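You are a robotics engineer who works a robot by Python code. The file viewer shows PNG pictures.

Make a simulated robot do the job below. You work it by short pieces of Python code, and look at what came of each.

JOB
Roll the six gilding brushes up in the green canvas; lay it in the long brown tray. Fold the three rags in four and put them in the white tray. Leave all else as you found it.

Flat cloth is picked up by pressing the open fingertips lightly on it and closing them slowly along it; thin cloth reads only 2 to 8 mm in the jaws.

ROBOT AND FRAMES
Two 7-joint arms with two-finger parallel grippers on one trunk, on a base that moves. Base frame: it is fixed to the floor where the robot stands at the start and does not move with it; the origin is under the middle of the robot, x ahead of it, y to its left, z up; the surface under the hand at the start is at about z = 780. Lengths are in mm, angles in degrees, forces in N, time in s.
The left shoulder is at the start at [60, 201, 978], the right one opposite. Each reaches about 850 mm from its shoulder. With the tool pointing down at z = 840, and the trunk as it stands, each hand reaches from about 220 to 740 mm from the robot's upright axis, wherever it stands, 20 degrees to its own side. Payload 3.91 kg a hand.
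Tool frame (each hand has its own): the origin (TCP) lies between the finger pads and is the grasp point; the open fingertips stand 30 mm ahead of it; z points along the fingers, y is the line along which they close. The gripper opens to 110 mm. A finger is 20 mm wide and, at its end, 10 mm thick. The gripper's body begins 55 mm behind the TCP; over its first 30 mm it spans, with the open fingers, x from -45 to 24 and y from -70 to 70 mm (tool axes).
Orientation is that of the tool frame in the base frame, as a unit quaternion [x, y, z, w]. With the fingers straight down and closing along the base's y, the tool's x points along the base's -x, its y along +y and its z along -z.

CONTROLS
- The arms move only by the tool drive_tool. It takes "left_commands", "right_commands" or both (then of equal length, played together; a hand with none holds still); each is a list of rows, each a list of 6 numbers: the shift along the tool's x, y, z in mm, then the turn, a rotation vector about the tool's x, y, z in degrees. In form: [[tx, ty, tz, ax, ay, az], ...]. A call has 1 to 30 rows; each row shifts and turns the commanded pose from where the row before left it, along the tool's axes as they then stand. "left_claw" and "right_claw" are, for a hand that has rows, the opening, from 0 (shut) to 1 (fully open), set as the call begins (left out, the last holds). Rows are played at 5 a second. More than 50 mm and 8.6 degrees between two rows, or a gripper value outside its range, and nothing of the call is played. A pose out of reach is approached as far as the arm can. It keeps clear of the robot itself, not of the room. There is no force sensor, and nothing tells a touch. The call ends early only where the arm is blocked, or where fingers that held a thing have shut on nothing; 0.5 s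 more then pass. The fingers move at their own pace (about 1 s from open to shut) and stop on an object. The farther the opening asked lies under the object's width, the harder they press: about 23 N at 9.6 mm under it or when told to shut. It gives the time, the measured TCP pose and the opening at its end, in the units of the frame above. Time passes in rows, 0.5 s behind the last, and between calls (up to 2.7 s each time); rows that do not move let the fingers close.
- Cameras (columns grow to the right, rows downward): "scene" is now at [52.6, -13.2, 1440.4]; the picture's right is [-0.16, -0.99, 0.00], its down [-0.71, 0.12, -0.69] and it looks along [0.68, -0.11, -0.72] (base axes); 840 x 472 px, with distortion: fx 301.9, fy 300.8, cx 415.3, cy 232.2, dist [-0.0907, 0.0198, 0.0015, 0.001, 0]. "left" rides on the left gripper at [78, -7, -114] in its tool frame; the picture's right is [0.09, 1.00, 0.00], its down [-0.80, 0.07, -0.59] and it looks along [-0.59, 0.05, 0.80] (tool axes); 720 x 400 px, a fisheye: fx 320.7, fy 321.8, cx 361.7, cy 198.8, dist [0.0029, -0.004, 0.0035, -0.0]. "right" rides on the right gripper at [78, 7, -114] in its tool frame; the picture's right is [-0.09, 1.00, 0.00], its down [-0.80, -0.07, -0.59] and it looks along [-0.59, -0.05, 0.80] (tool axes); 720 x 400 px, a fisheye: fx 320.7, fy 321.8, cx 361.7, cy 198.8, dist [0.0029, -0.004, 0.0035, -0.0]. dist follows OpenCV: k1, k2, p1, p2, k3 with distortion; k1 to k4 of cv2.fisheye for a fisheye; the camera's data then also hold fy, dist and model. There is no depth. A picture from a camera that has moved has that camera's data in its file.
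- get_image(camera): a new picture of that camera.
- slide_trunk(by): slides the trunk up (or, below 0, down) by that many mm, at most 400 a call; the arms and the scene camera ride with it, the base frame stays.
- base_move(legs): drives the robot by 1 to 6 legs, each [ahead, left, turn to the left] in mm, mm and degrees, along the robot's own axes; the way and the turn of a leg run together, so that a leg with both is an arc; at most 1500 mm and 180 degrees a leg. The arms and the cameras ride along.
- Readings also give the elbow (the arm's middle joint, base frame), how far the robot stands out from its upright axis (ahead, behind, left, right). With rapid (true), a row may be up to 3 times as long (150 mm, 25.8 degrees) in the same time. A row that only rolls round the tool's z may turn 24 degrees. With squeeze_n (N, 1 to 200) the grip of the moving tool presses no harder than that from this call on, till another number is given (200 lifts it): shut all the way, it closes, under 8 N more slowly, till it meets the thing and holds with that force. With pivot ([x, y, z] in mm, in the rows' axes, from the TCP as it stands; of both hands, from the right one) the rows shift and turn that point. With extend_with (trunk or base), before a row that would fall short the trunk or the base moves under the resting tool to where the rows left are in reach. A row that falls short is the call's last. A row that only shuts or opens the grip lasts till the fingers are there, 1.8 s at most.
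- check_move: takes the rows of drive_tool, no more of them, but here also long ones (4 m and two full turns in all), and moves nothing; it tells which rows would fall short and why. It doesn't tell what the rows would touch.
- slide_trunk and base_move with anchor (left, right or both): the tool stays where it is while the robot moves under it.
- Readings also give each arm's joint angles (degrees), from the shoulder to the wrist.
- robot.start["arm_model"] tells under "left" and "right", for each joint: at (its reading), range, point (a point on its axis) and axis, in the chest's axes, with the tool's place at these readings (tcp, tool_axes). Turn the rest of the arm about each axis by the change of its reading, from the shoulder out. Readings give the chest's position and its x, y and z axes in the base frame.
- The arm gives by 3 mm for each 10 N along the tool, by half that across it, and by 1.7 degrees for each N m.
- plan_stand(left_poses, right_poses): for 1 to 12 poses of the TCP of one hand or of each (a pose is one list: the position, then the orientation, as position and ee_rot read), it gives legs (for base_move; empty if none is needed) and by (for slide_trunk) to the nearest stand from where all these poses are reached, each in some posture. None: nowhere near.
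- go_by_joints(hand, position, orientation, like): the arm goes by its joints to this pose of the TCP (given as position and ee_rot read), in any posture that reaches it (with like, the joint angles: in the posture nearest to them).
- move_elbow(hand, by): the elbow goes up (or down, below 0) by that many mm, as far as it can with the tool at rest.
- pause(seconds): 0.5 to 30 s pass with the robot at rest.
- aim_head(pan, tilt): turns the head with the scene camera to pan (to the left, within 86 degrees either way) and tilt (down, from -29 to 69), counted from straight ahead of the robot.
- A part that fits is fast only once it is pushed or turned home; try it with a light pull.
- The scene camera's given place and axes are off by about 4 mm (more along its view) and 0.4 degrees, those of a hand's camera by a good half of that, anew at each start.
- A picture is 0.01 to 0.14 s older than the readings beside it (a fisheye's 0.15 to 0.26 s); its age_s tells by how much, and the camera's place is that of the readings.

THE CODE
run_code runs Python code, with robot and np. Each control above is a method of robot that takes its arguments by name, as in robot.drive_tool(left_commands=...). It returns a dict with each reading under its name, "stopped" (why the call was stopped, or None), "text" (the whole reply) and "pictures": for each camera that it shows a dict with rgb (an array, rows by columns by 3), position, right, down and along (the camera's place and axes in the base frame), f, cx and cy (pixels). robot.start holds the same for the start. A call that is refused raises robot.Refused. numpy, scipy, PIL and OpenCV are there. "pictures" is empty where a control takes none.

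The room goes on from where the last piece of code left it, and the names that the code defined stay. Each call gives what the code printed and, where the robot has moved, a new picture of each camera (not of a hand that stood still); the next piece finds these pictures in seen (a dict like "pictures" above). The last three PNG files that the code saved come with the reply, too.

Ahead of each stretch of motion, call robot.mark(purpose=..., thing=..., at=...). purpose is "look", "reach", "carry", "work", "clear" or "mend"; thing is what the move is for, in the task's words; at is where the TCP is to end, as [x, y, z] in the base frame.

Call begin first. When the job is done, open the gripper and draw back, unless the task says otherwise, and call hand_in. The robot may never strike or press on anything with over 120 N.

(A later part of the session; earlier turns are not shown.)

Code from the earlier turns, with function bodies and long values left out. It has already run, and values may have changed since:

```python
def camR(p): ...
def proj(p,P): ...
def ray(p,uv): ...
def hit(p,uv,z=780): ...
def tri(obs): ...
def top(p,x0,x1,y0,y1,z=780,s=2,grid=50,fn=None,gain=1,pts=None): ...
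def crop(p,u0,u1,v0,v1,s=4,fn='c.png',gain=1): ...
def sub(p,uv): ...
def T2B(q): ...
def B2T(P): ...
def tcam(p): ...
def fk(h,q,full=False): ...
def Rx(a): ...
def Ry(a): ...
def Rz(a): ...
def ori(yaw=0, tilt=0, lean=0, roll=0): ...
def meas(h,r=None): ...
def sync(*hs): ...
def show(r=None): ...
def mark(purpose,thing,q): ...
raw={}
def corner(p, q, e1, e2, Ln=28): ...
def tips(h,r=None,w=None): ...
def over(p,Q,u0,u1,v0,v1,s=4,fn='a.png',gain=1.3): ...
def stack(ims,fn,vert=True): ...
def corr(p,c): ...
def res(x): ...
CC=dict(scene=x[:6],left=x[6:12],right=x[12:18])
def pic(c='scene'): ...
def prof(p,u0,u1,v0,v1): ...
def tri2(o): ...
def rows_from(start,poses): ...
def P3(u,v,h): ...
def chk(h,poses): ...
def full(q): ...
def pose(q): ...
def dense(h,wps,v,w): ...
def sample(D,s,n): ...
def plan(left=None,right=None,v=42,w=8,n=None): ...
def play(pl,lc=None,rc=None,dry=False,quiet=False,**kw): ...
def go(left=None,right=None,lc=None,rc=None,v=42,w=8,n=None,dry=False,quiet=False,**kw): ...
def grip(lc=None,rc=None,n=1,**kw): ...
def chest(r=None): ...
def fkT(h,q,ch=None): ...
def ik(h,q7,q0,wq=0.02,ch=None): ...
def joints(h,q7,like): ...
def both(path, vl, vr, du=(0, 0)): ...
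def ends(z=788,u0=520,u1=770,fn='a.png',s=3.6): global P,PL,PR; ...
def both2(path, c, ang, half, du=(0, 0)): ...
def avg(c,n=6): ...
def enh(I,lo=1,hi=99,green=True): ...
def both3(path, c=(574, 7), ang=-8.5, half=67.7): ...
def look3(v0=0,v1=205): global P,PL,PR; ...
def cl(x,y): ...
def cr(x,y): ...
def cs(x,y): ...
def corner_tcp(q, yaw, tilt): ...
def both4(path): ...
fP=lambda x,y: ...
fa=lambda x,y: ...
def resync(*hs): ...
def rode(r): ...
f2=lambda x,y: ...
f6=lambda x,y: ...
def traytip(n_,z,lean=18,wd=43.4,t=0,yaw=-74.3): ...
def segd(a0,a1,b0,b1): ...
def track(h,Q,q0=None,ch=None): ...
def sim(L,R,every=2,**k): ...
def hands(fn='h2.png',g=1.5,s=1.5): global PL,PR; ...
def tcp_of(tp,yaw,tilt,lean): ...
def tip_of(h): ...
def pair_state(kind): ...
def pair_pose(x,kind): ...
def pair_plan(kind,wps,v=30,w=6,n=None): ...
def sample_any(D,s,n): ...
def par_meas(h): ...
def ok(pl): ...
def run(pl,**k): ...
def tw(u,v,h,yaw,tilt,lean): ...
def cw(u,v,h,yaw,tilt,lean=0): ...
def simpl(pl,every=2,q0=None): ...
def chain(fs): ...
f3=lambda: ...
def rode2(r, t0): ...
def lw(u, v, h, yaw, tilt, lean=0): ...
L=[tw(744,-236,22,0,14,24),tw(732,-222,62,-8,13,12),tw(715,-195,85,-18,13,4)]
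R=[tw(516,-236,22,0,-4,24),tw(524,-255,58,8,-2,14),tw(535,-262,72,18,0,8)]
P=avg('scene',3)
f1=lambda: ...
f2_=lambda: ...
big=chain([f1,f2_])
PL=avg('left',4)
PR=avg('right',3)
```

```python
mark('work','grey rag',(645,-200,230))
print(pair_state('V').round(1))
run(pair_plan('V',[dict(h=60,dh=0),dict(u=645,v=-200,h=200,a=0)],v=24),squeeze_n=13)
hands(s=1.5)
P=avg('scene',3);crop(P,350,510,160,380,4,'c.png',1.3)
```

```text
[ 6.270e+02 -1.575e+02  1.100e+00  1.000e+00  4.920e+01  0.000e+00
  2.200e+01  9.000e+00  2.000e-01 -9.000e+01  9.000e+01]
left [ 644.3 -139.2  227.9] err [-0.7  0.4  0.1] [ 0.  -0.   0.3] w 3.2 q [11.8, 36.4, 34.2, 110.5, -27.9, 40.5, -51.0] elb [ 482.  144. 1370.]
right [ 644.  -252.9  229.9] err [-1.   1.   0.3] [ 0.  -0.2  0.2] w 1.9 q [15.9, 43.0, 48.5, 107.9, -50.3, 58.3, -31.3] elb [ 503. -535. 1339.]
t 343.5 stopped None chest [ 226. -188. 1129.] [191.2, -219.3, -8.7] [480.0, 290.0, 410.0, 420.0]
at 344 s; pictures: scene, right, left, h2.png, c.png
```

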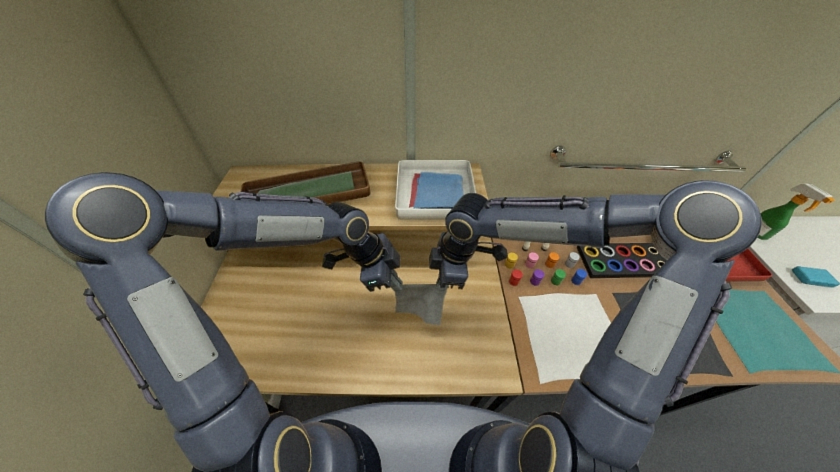

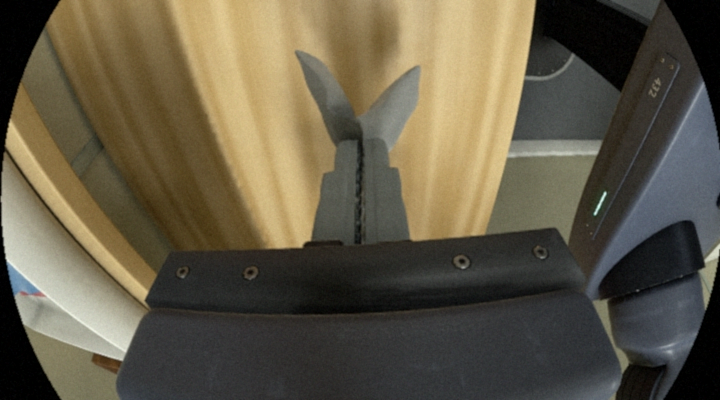

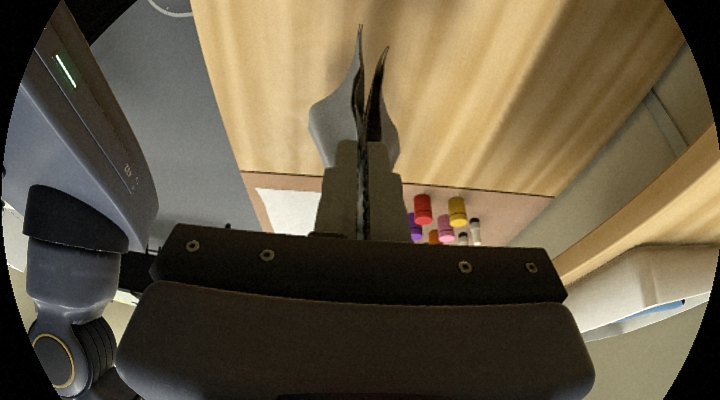

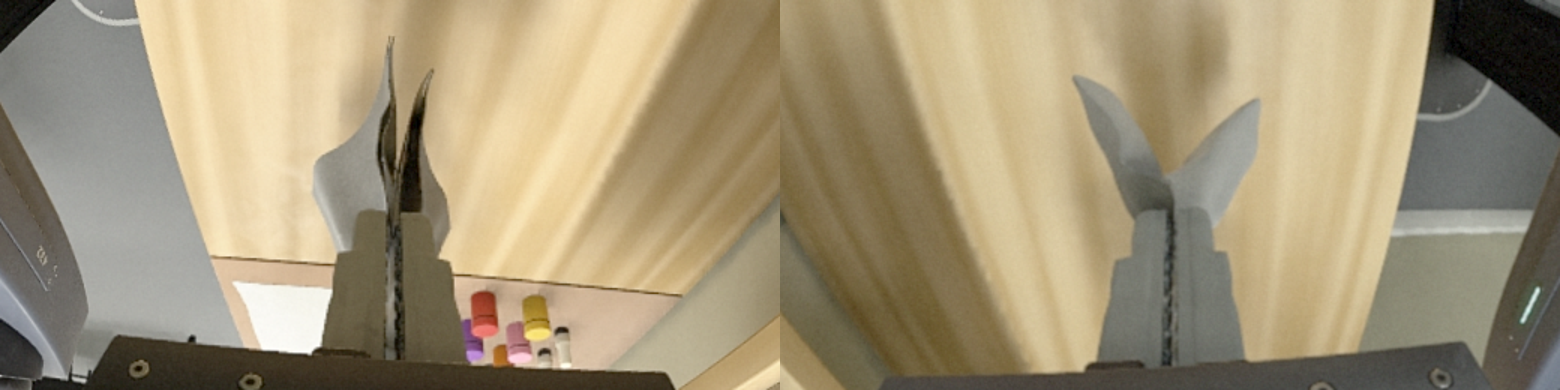

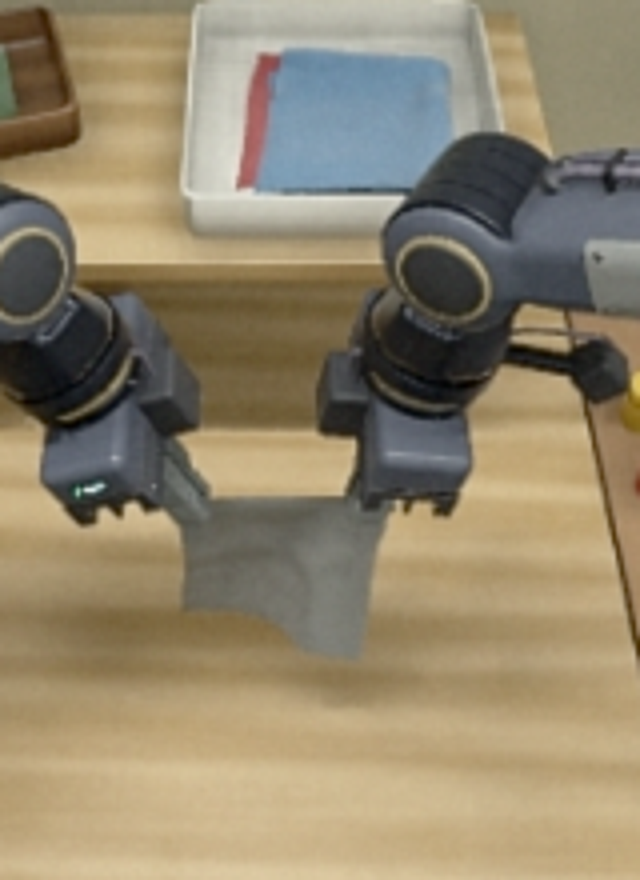

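```python
mark('carry','grey rag',(952,-230,312))
pl=pair_plan('V',[dict(u=668,v=-222,h=300,a=0),dict(u=718,v=-230,h=361),dict(u=790,h=364,lean=2),dict(u=855,h=357,lean=8),dict(u=897,h=344,lean=13)],v=28)
run(pl)
hands(s=1.5)
P=avg('scene',3);crop(P,370,510,130,250,6,'c.png',1.0)
```

```text
left [ 889.9 -168.8  372.7] err [-0.9  0.7  1.6] [ 0.1 -0.3  0. ] w 3.2 q [-5.4, 56.7, 33.1, 42.5, -31.0, 73.8, -66.7] elb [ 566.   50. 1311.]
right [ 889.9 -281.7  374.5] err [-0.5  2.2  1.6] [-0.4 -0.3  0.3] w 1.9 q [0.0, 57.4, 46.8, 42.2, -53.9, 84.4, -64.1] elb [ 567. -454. 1298.]
t 347.3 stopped None chest [ 227. -188. 1127.] [191.2, -219.3, -8.7] [710.0, 290.0, 320.0, 340.0]
at 347 s; pictures: scene, right, left, h2.png, c.png
```

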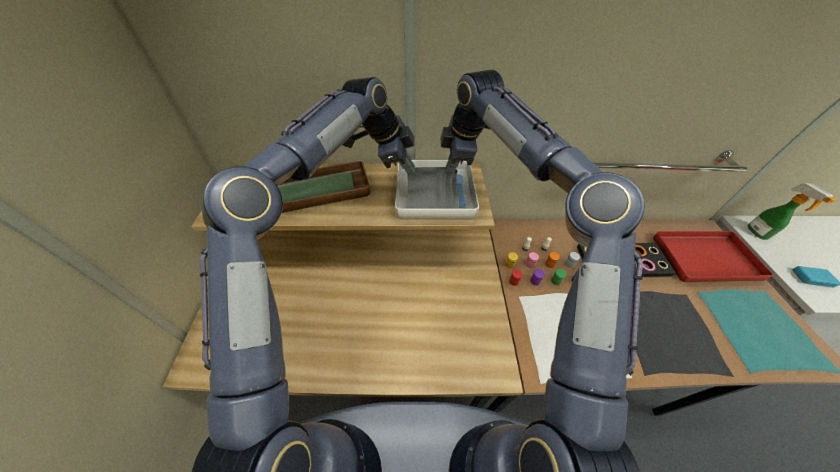

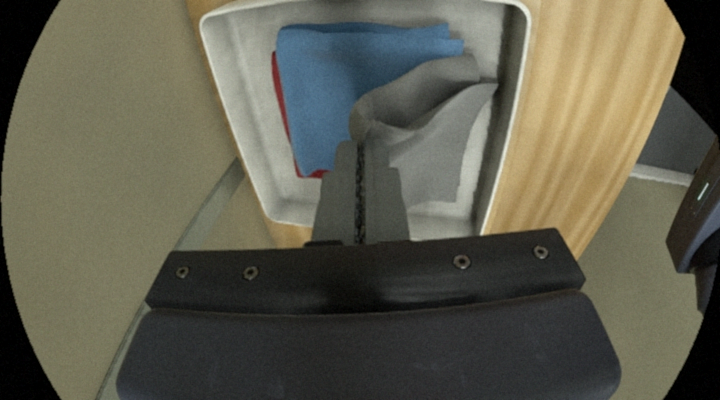

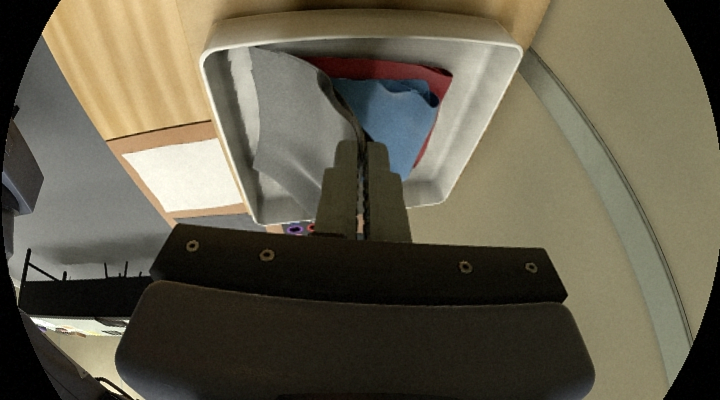

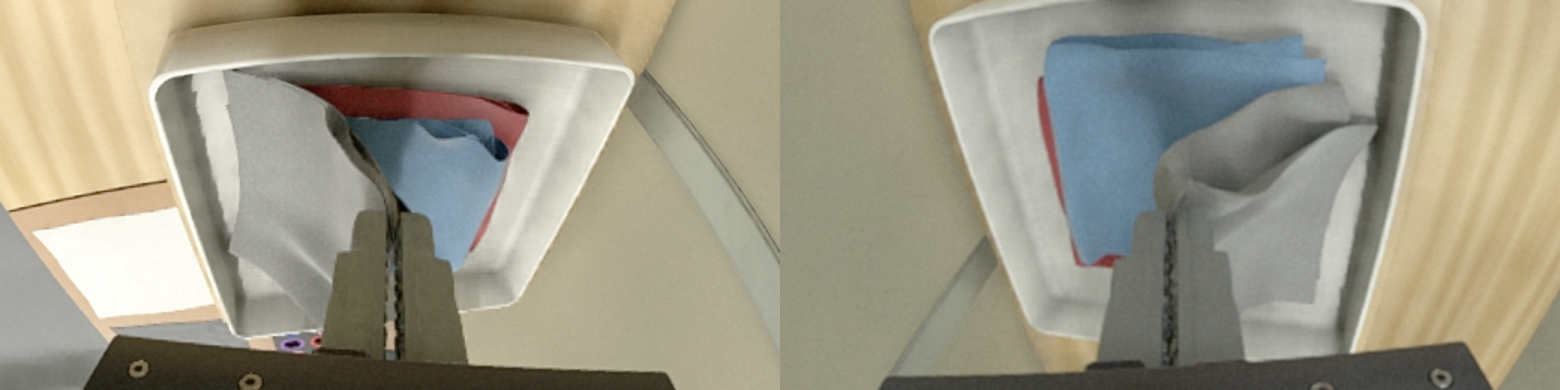

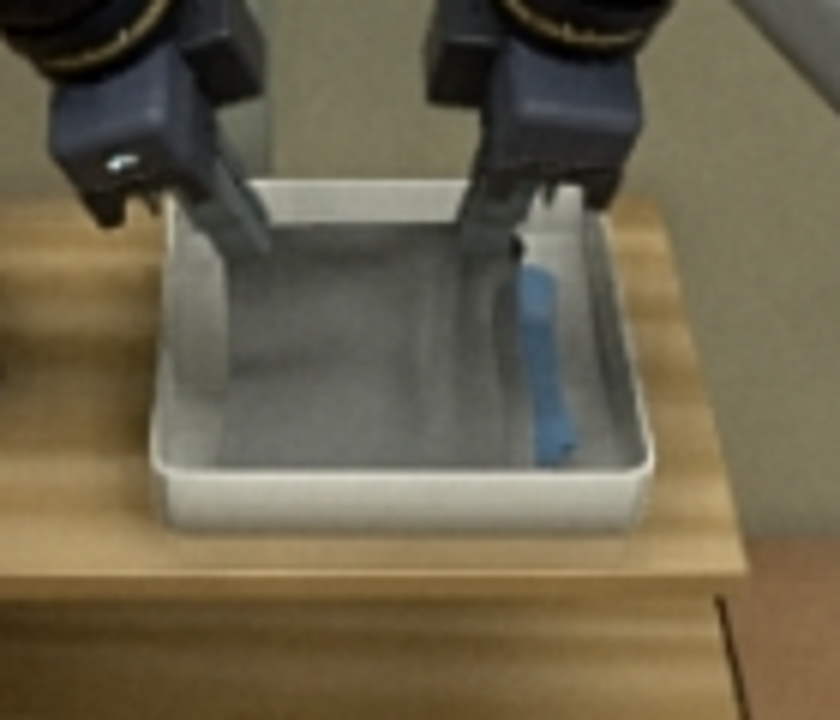

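```python
run(pair_plan('V',[dict(u=920,h=320,lean=17),dict(u=940,h=297,lean=19),dict(u=955,h=284,lean=20)],v=16))
hands('h1.png')
mark('clear','grey rag',(900,-240,375))
run(pair_plan('V',[dict(u=957,h=285)],n=2),lc=20,rc=20,quiet=True)
run(pair_plan('V',[dict(u=970,h=292,lean=22),dict(u=972,h=312,lean=25),dict(u=922,v=-240,h=358,lean=24,s=58)],v=20))
hands(s=1.5)
P=avg('scene',3);crop(P,370,510,130,250,6,'c.png',1.0)
```

```text
left [ 944.9 -169.3  312.3] err [-0.6  0.3  2.2] [ 0.   0.1 -0.2] w 3.2 q [-4.8, 65.6, 31.6, 35.9, -33.5, 64.6, -73.0] elb [ 591.   35. 1267.]
right [ 944.  -281.2  313.8] err [-0.9  2.7  2. ] [-0.4 -0.1  0.5] w 1.9 q [0.3, 64.9, 43.9, 38.2, -57.4, 72.6, -67.4] elb [ 588. -442. 1262.]
t 349.8 stopped None chest [ 227. -188. 1127.] [191.2, -219.3, -8.7] [760.0, 290.0, 300.0, 330.0]
left [ 909.3 -170.4  384.6] err [-1.4  0.3  1.2] [ 0.  -0.4  0. ] w 20.2 q [-4.0, 53.8, 34.0, 48.9, -36.0, 61.8, -66.7] elb [ 557.   62. 1322.]
right [ 908.1 -299.8  386.5] err [-1.9  2.9  1.4] [-0.2 -0.3  0.4] w 19.9 q [4.8, 53.0, 47.5, 51.2, -57.3, 71.9, -62.9] elb [ 551. -483. 1312.]
t 352.8 stopped None chest [ 227. -188. 1128.] [191.2, -219.3, -8.7] [720.0, 290.0, 330.0, 370.0]
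at 353 s; pictures: scene, right, left, h1.png, h2.png, c.png
```

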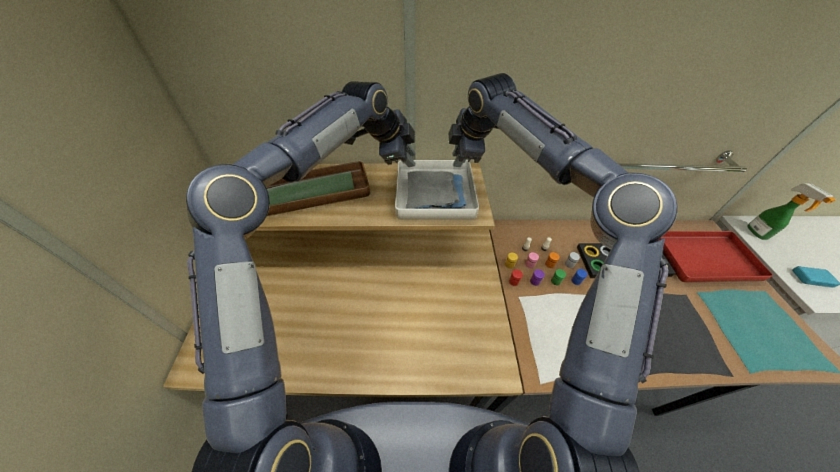

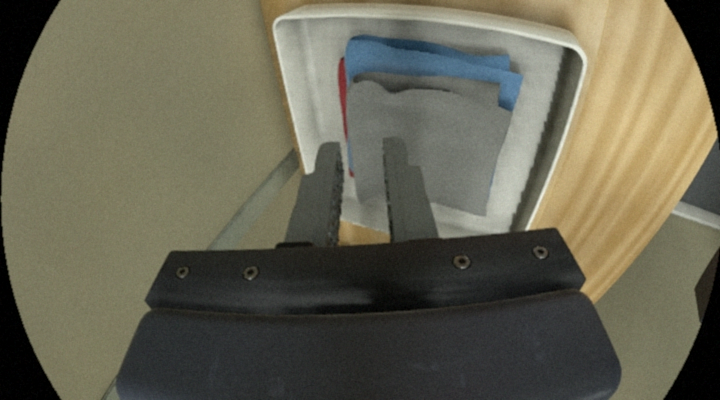

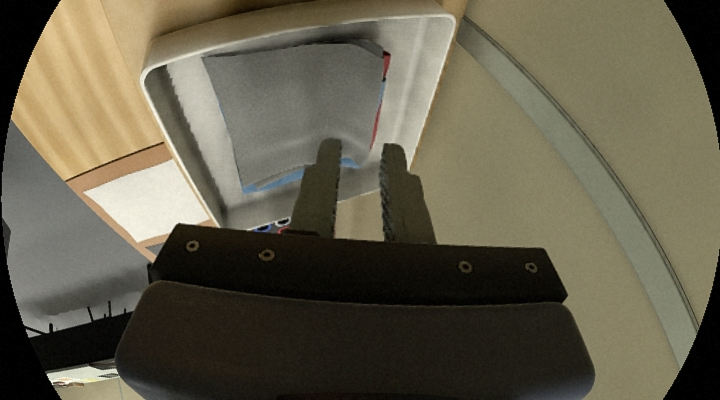

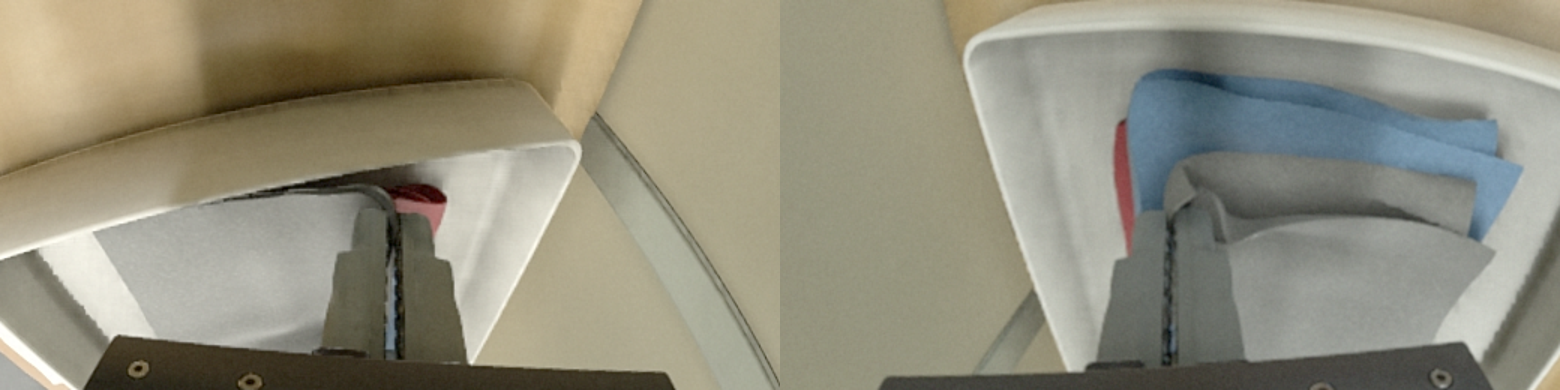

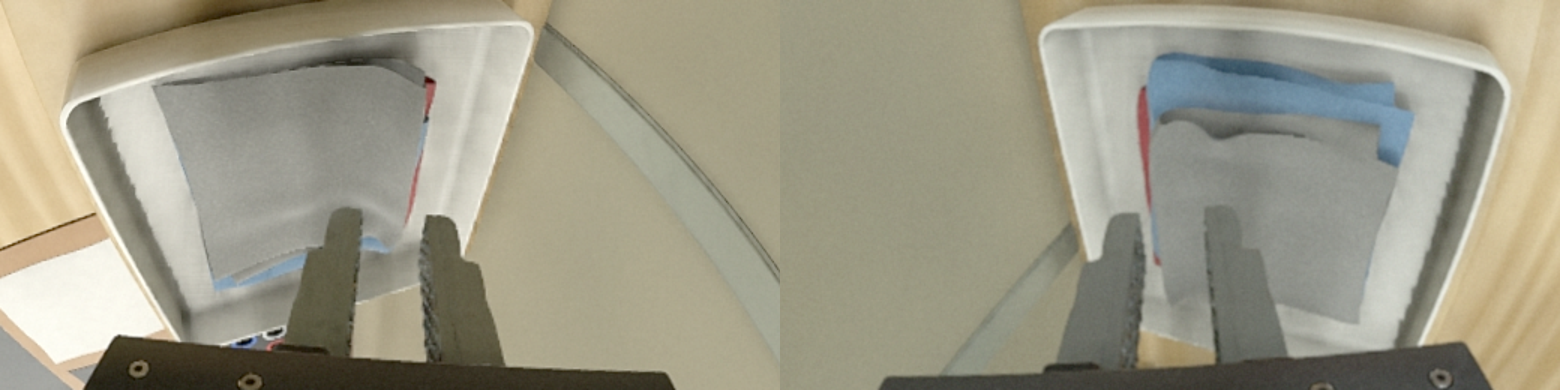

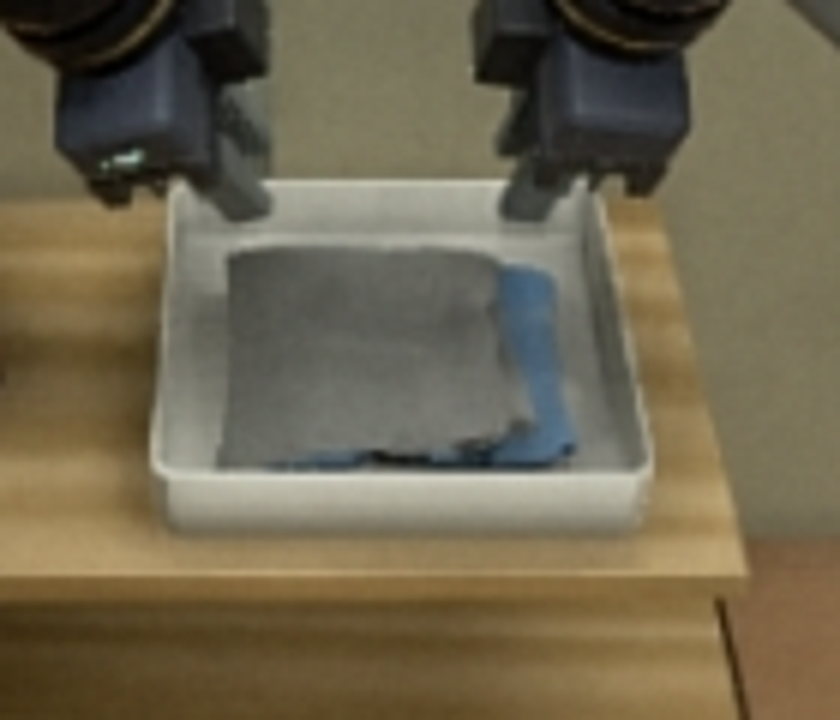

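```python
print('grey F1 corner',tri([(PR,(512,112)),(PL,(245,185))]),'open',tri([(PR,(486,215)),(PL,(202,57))]))
P=avg('scene',6);a=corr(raw['s0'],CC['scene'])
stack([top(a,440,1060,-480,480,z=781,s=1.1,grid=100,gain=1.3),top(P,780,1070,-400,360,z=1050,s=1.39,grid=50,gain=1.4)],'g.png')
stack([crop(a,0,840,0,472,1.4,None,1.0)],'c.png')
```

```text
grey F1 corner (array([ 850.42862481, -291.2959063 , 1056.19402751]), [array([-2.2, -0.6]), array([-1.6,  0.6])]) open (array([ 848.29724247, -167.32302851, 1034.61034354]), [array([-0.7, -0.3]), array([-1. ,  0.3])])
at 353 s; pictures: g.png, c.png
```

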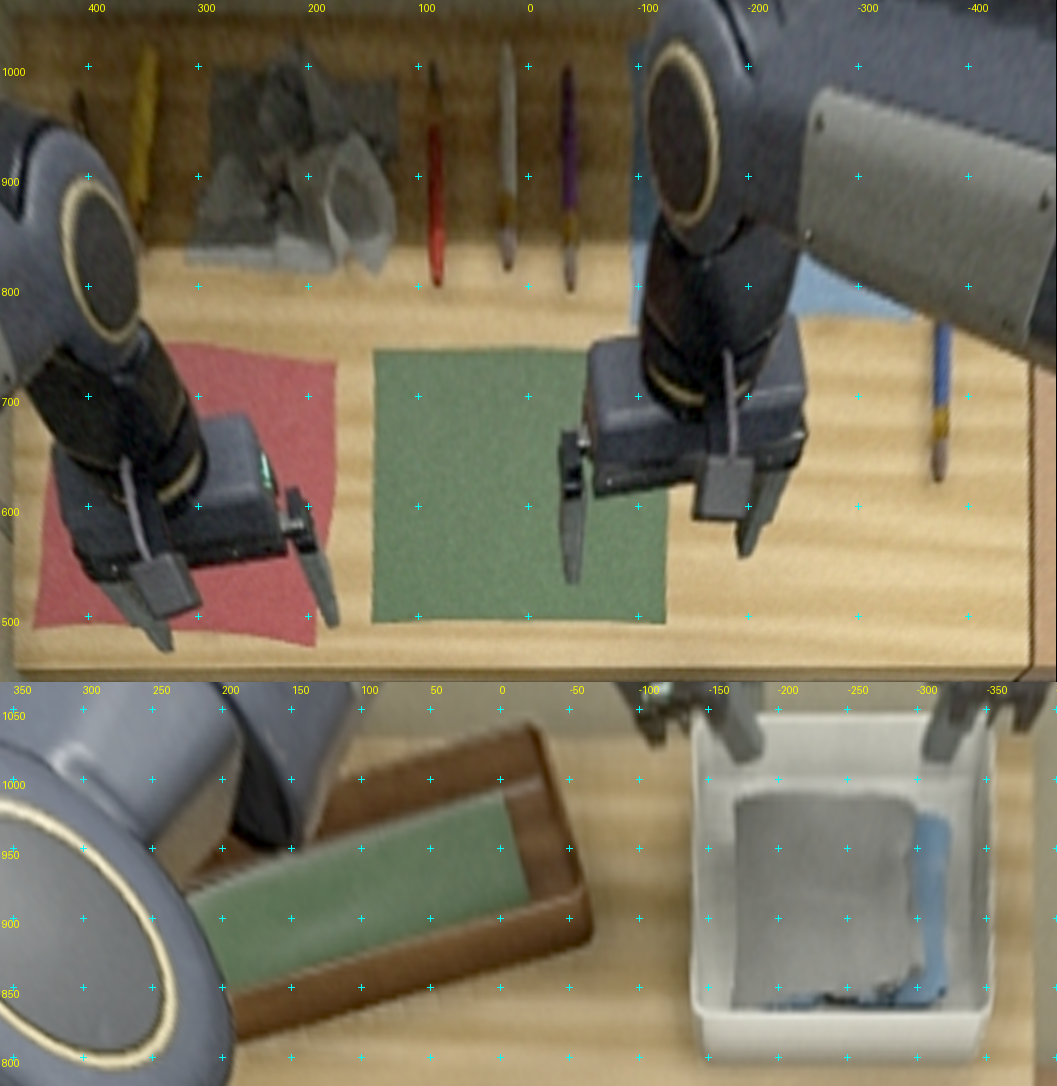

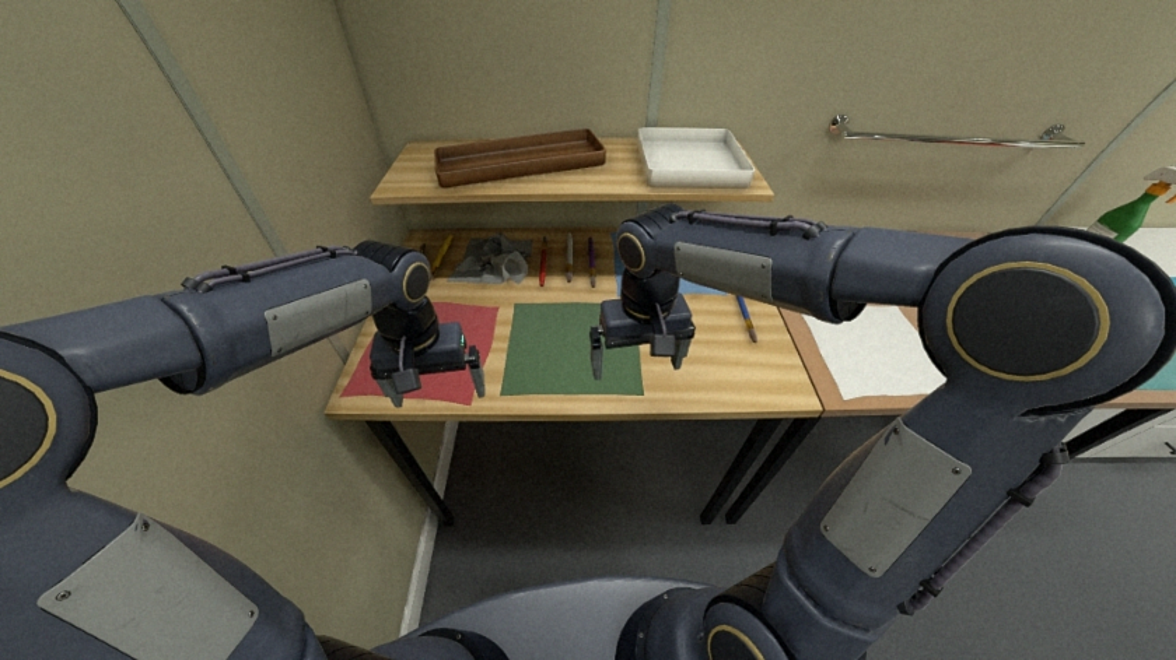

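```python
mark('clear','white tray',(620,-110,330))
L=[(790,-150,385,-80,18,14),(620,-95,320,-55,12,0)]
R=[(790,-320,387,80,8,-14),(620,-365,320,55,8,0)]
run(plan(L,R),lc=110,rc=110,squeeze_n=200)
P=avg('scene',6)
stack([crop(P,180,560,130,400,3.2,None,1.2)],'c.png')
stack([top(P,780,1070,-400,360,z=1063,s=1.5,grid=50,gain=1.4),top(a,780,1070,-400,360,z=1063,s=1.5,grid=50,gain=1.4)],'g.png')
```

```text
left [618.8 -94.3 320.8] err [-1.2  0.7  0.8] [-0.1 -0.3  0.2] w 110.0 q [-0.3, 15.6, 25.5, 113.0, -24.0, 52.8, -16.3] elb [ 376.  124. 1435.]
right [ 618.7 -363.5  320.5] err [-1.3  1.5  0.5] [-0.1 -0.4  0.4] w 109.7 q [32.1, 15.3, 50.6, 112.4, -30.3, 60.7, -23.3] elb [ 356. -547. 1419.]
t 355.1 stopped None chest [ 225. -188. 1128.] [191.2, -219.3, -8.7] [460.0, 290.0, 390.0, 430.0]
at 355 s; pictures: scene, right, left, c.png, g.png
```

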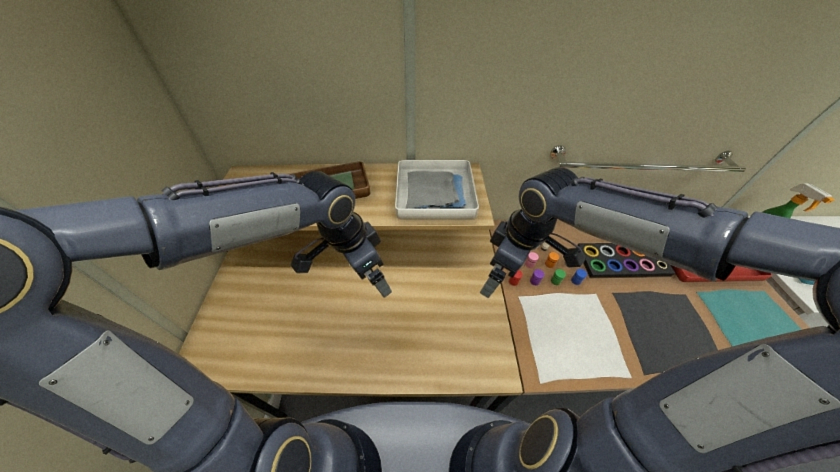

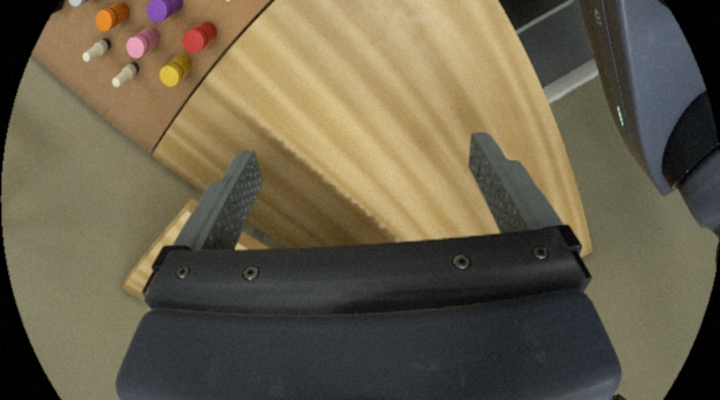

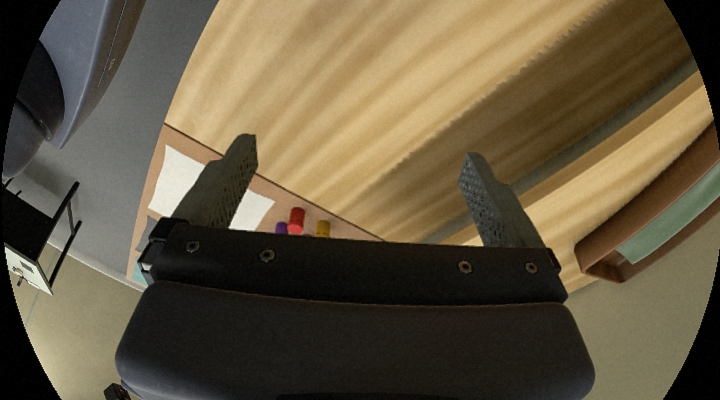

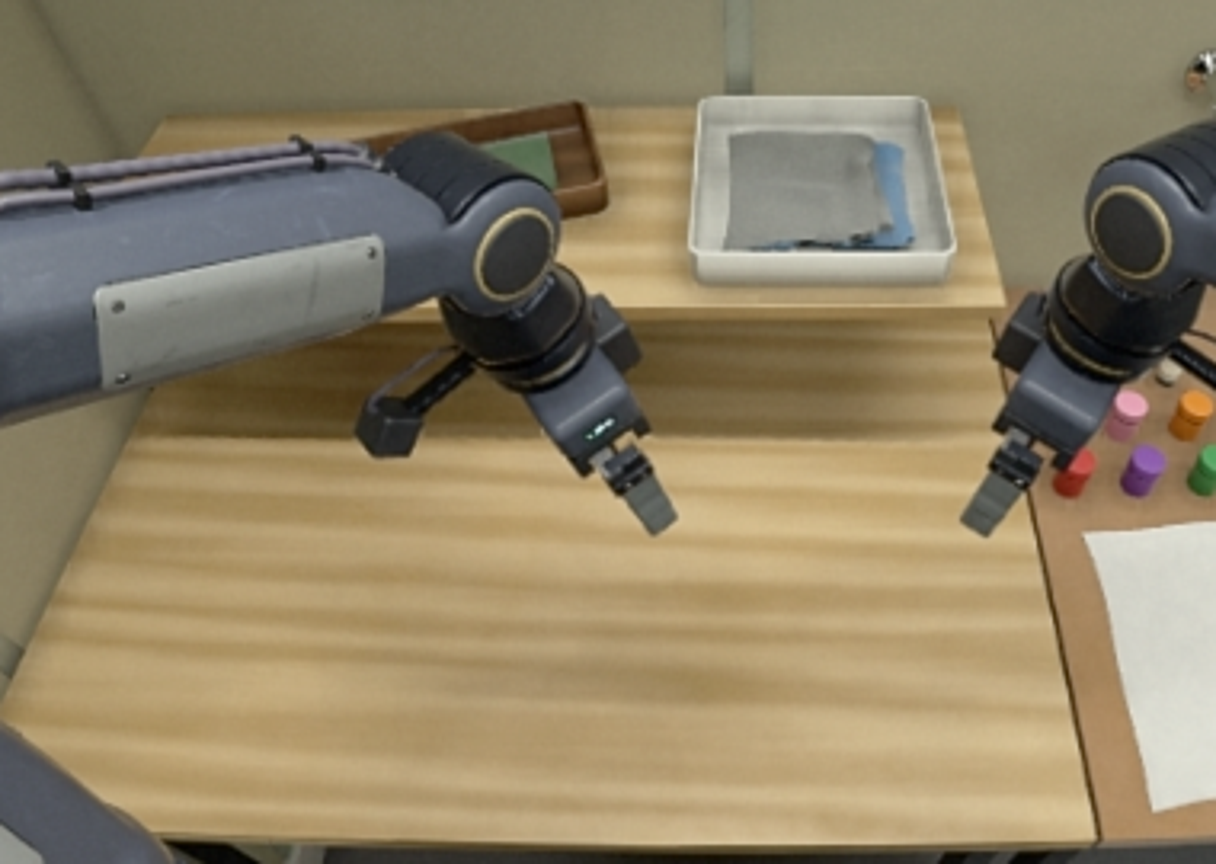

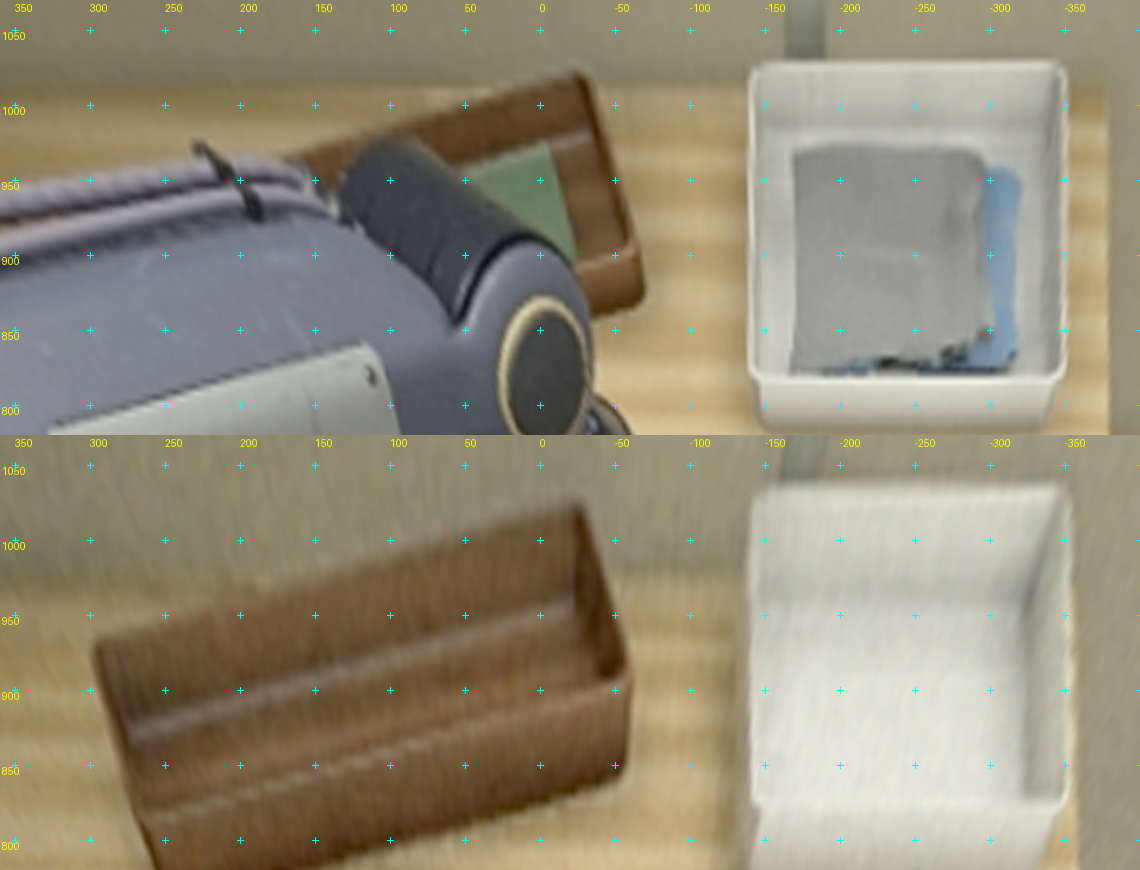

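Request:
hand_in()

```text
Handed in.
```

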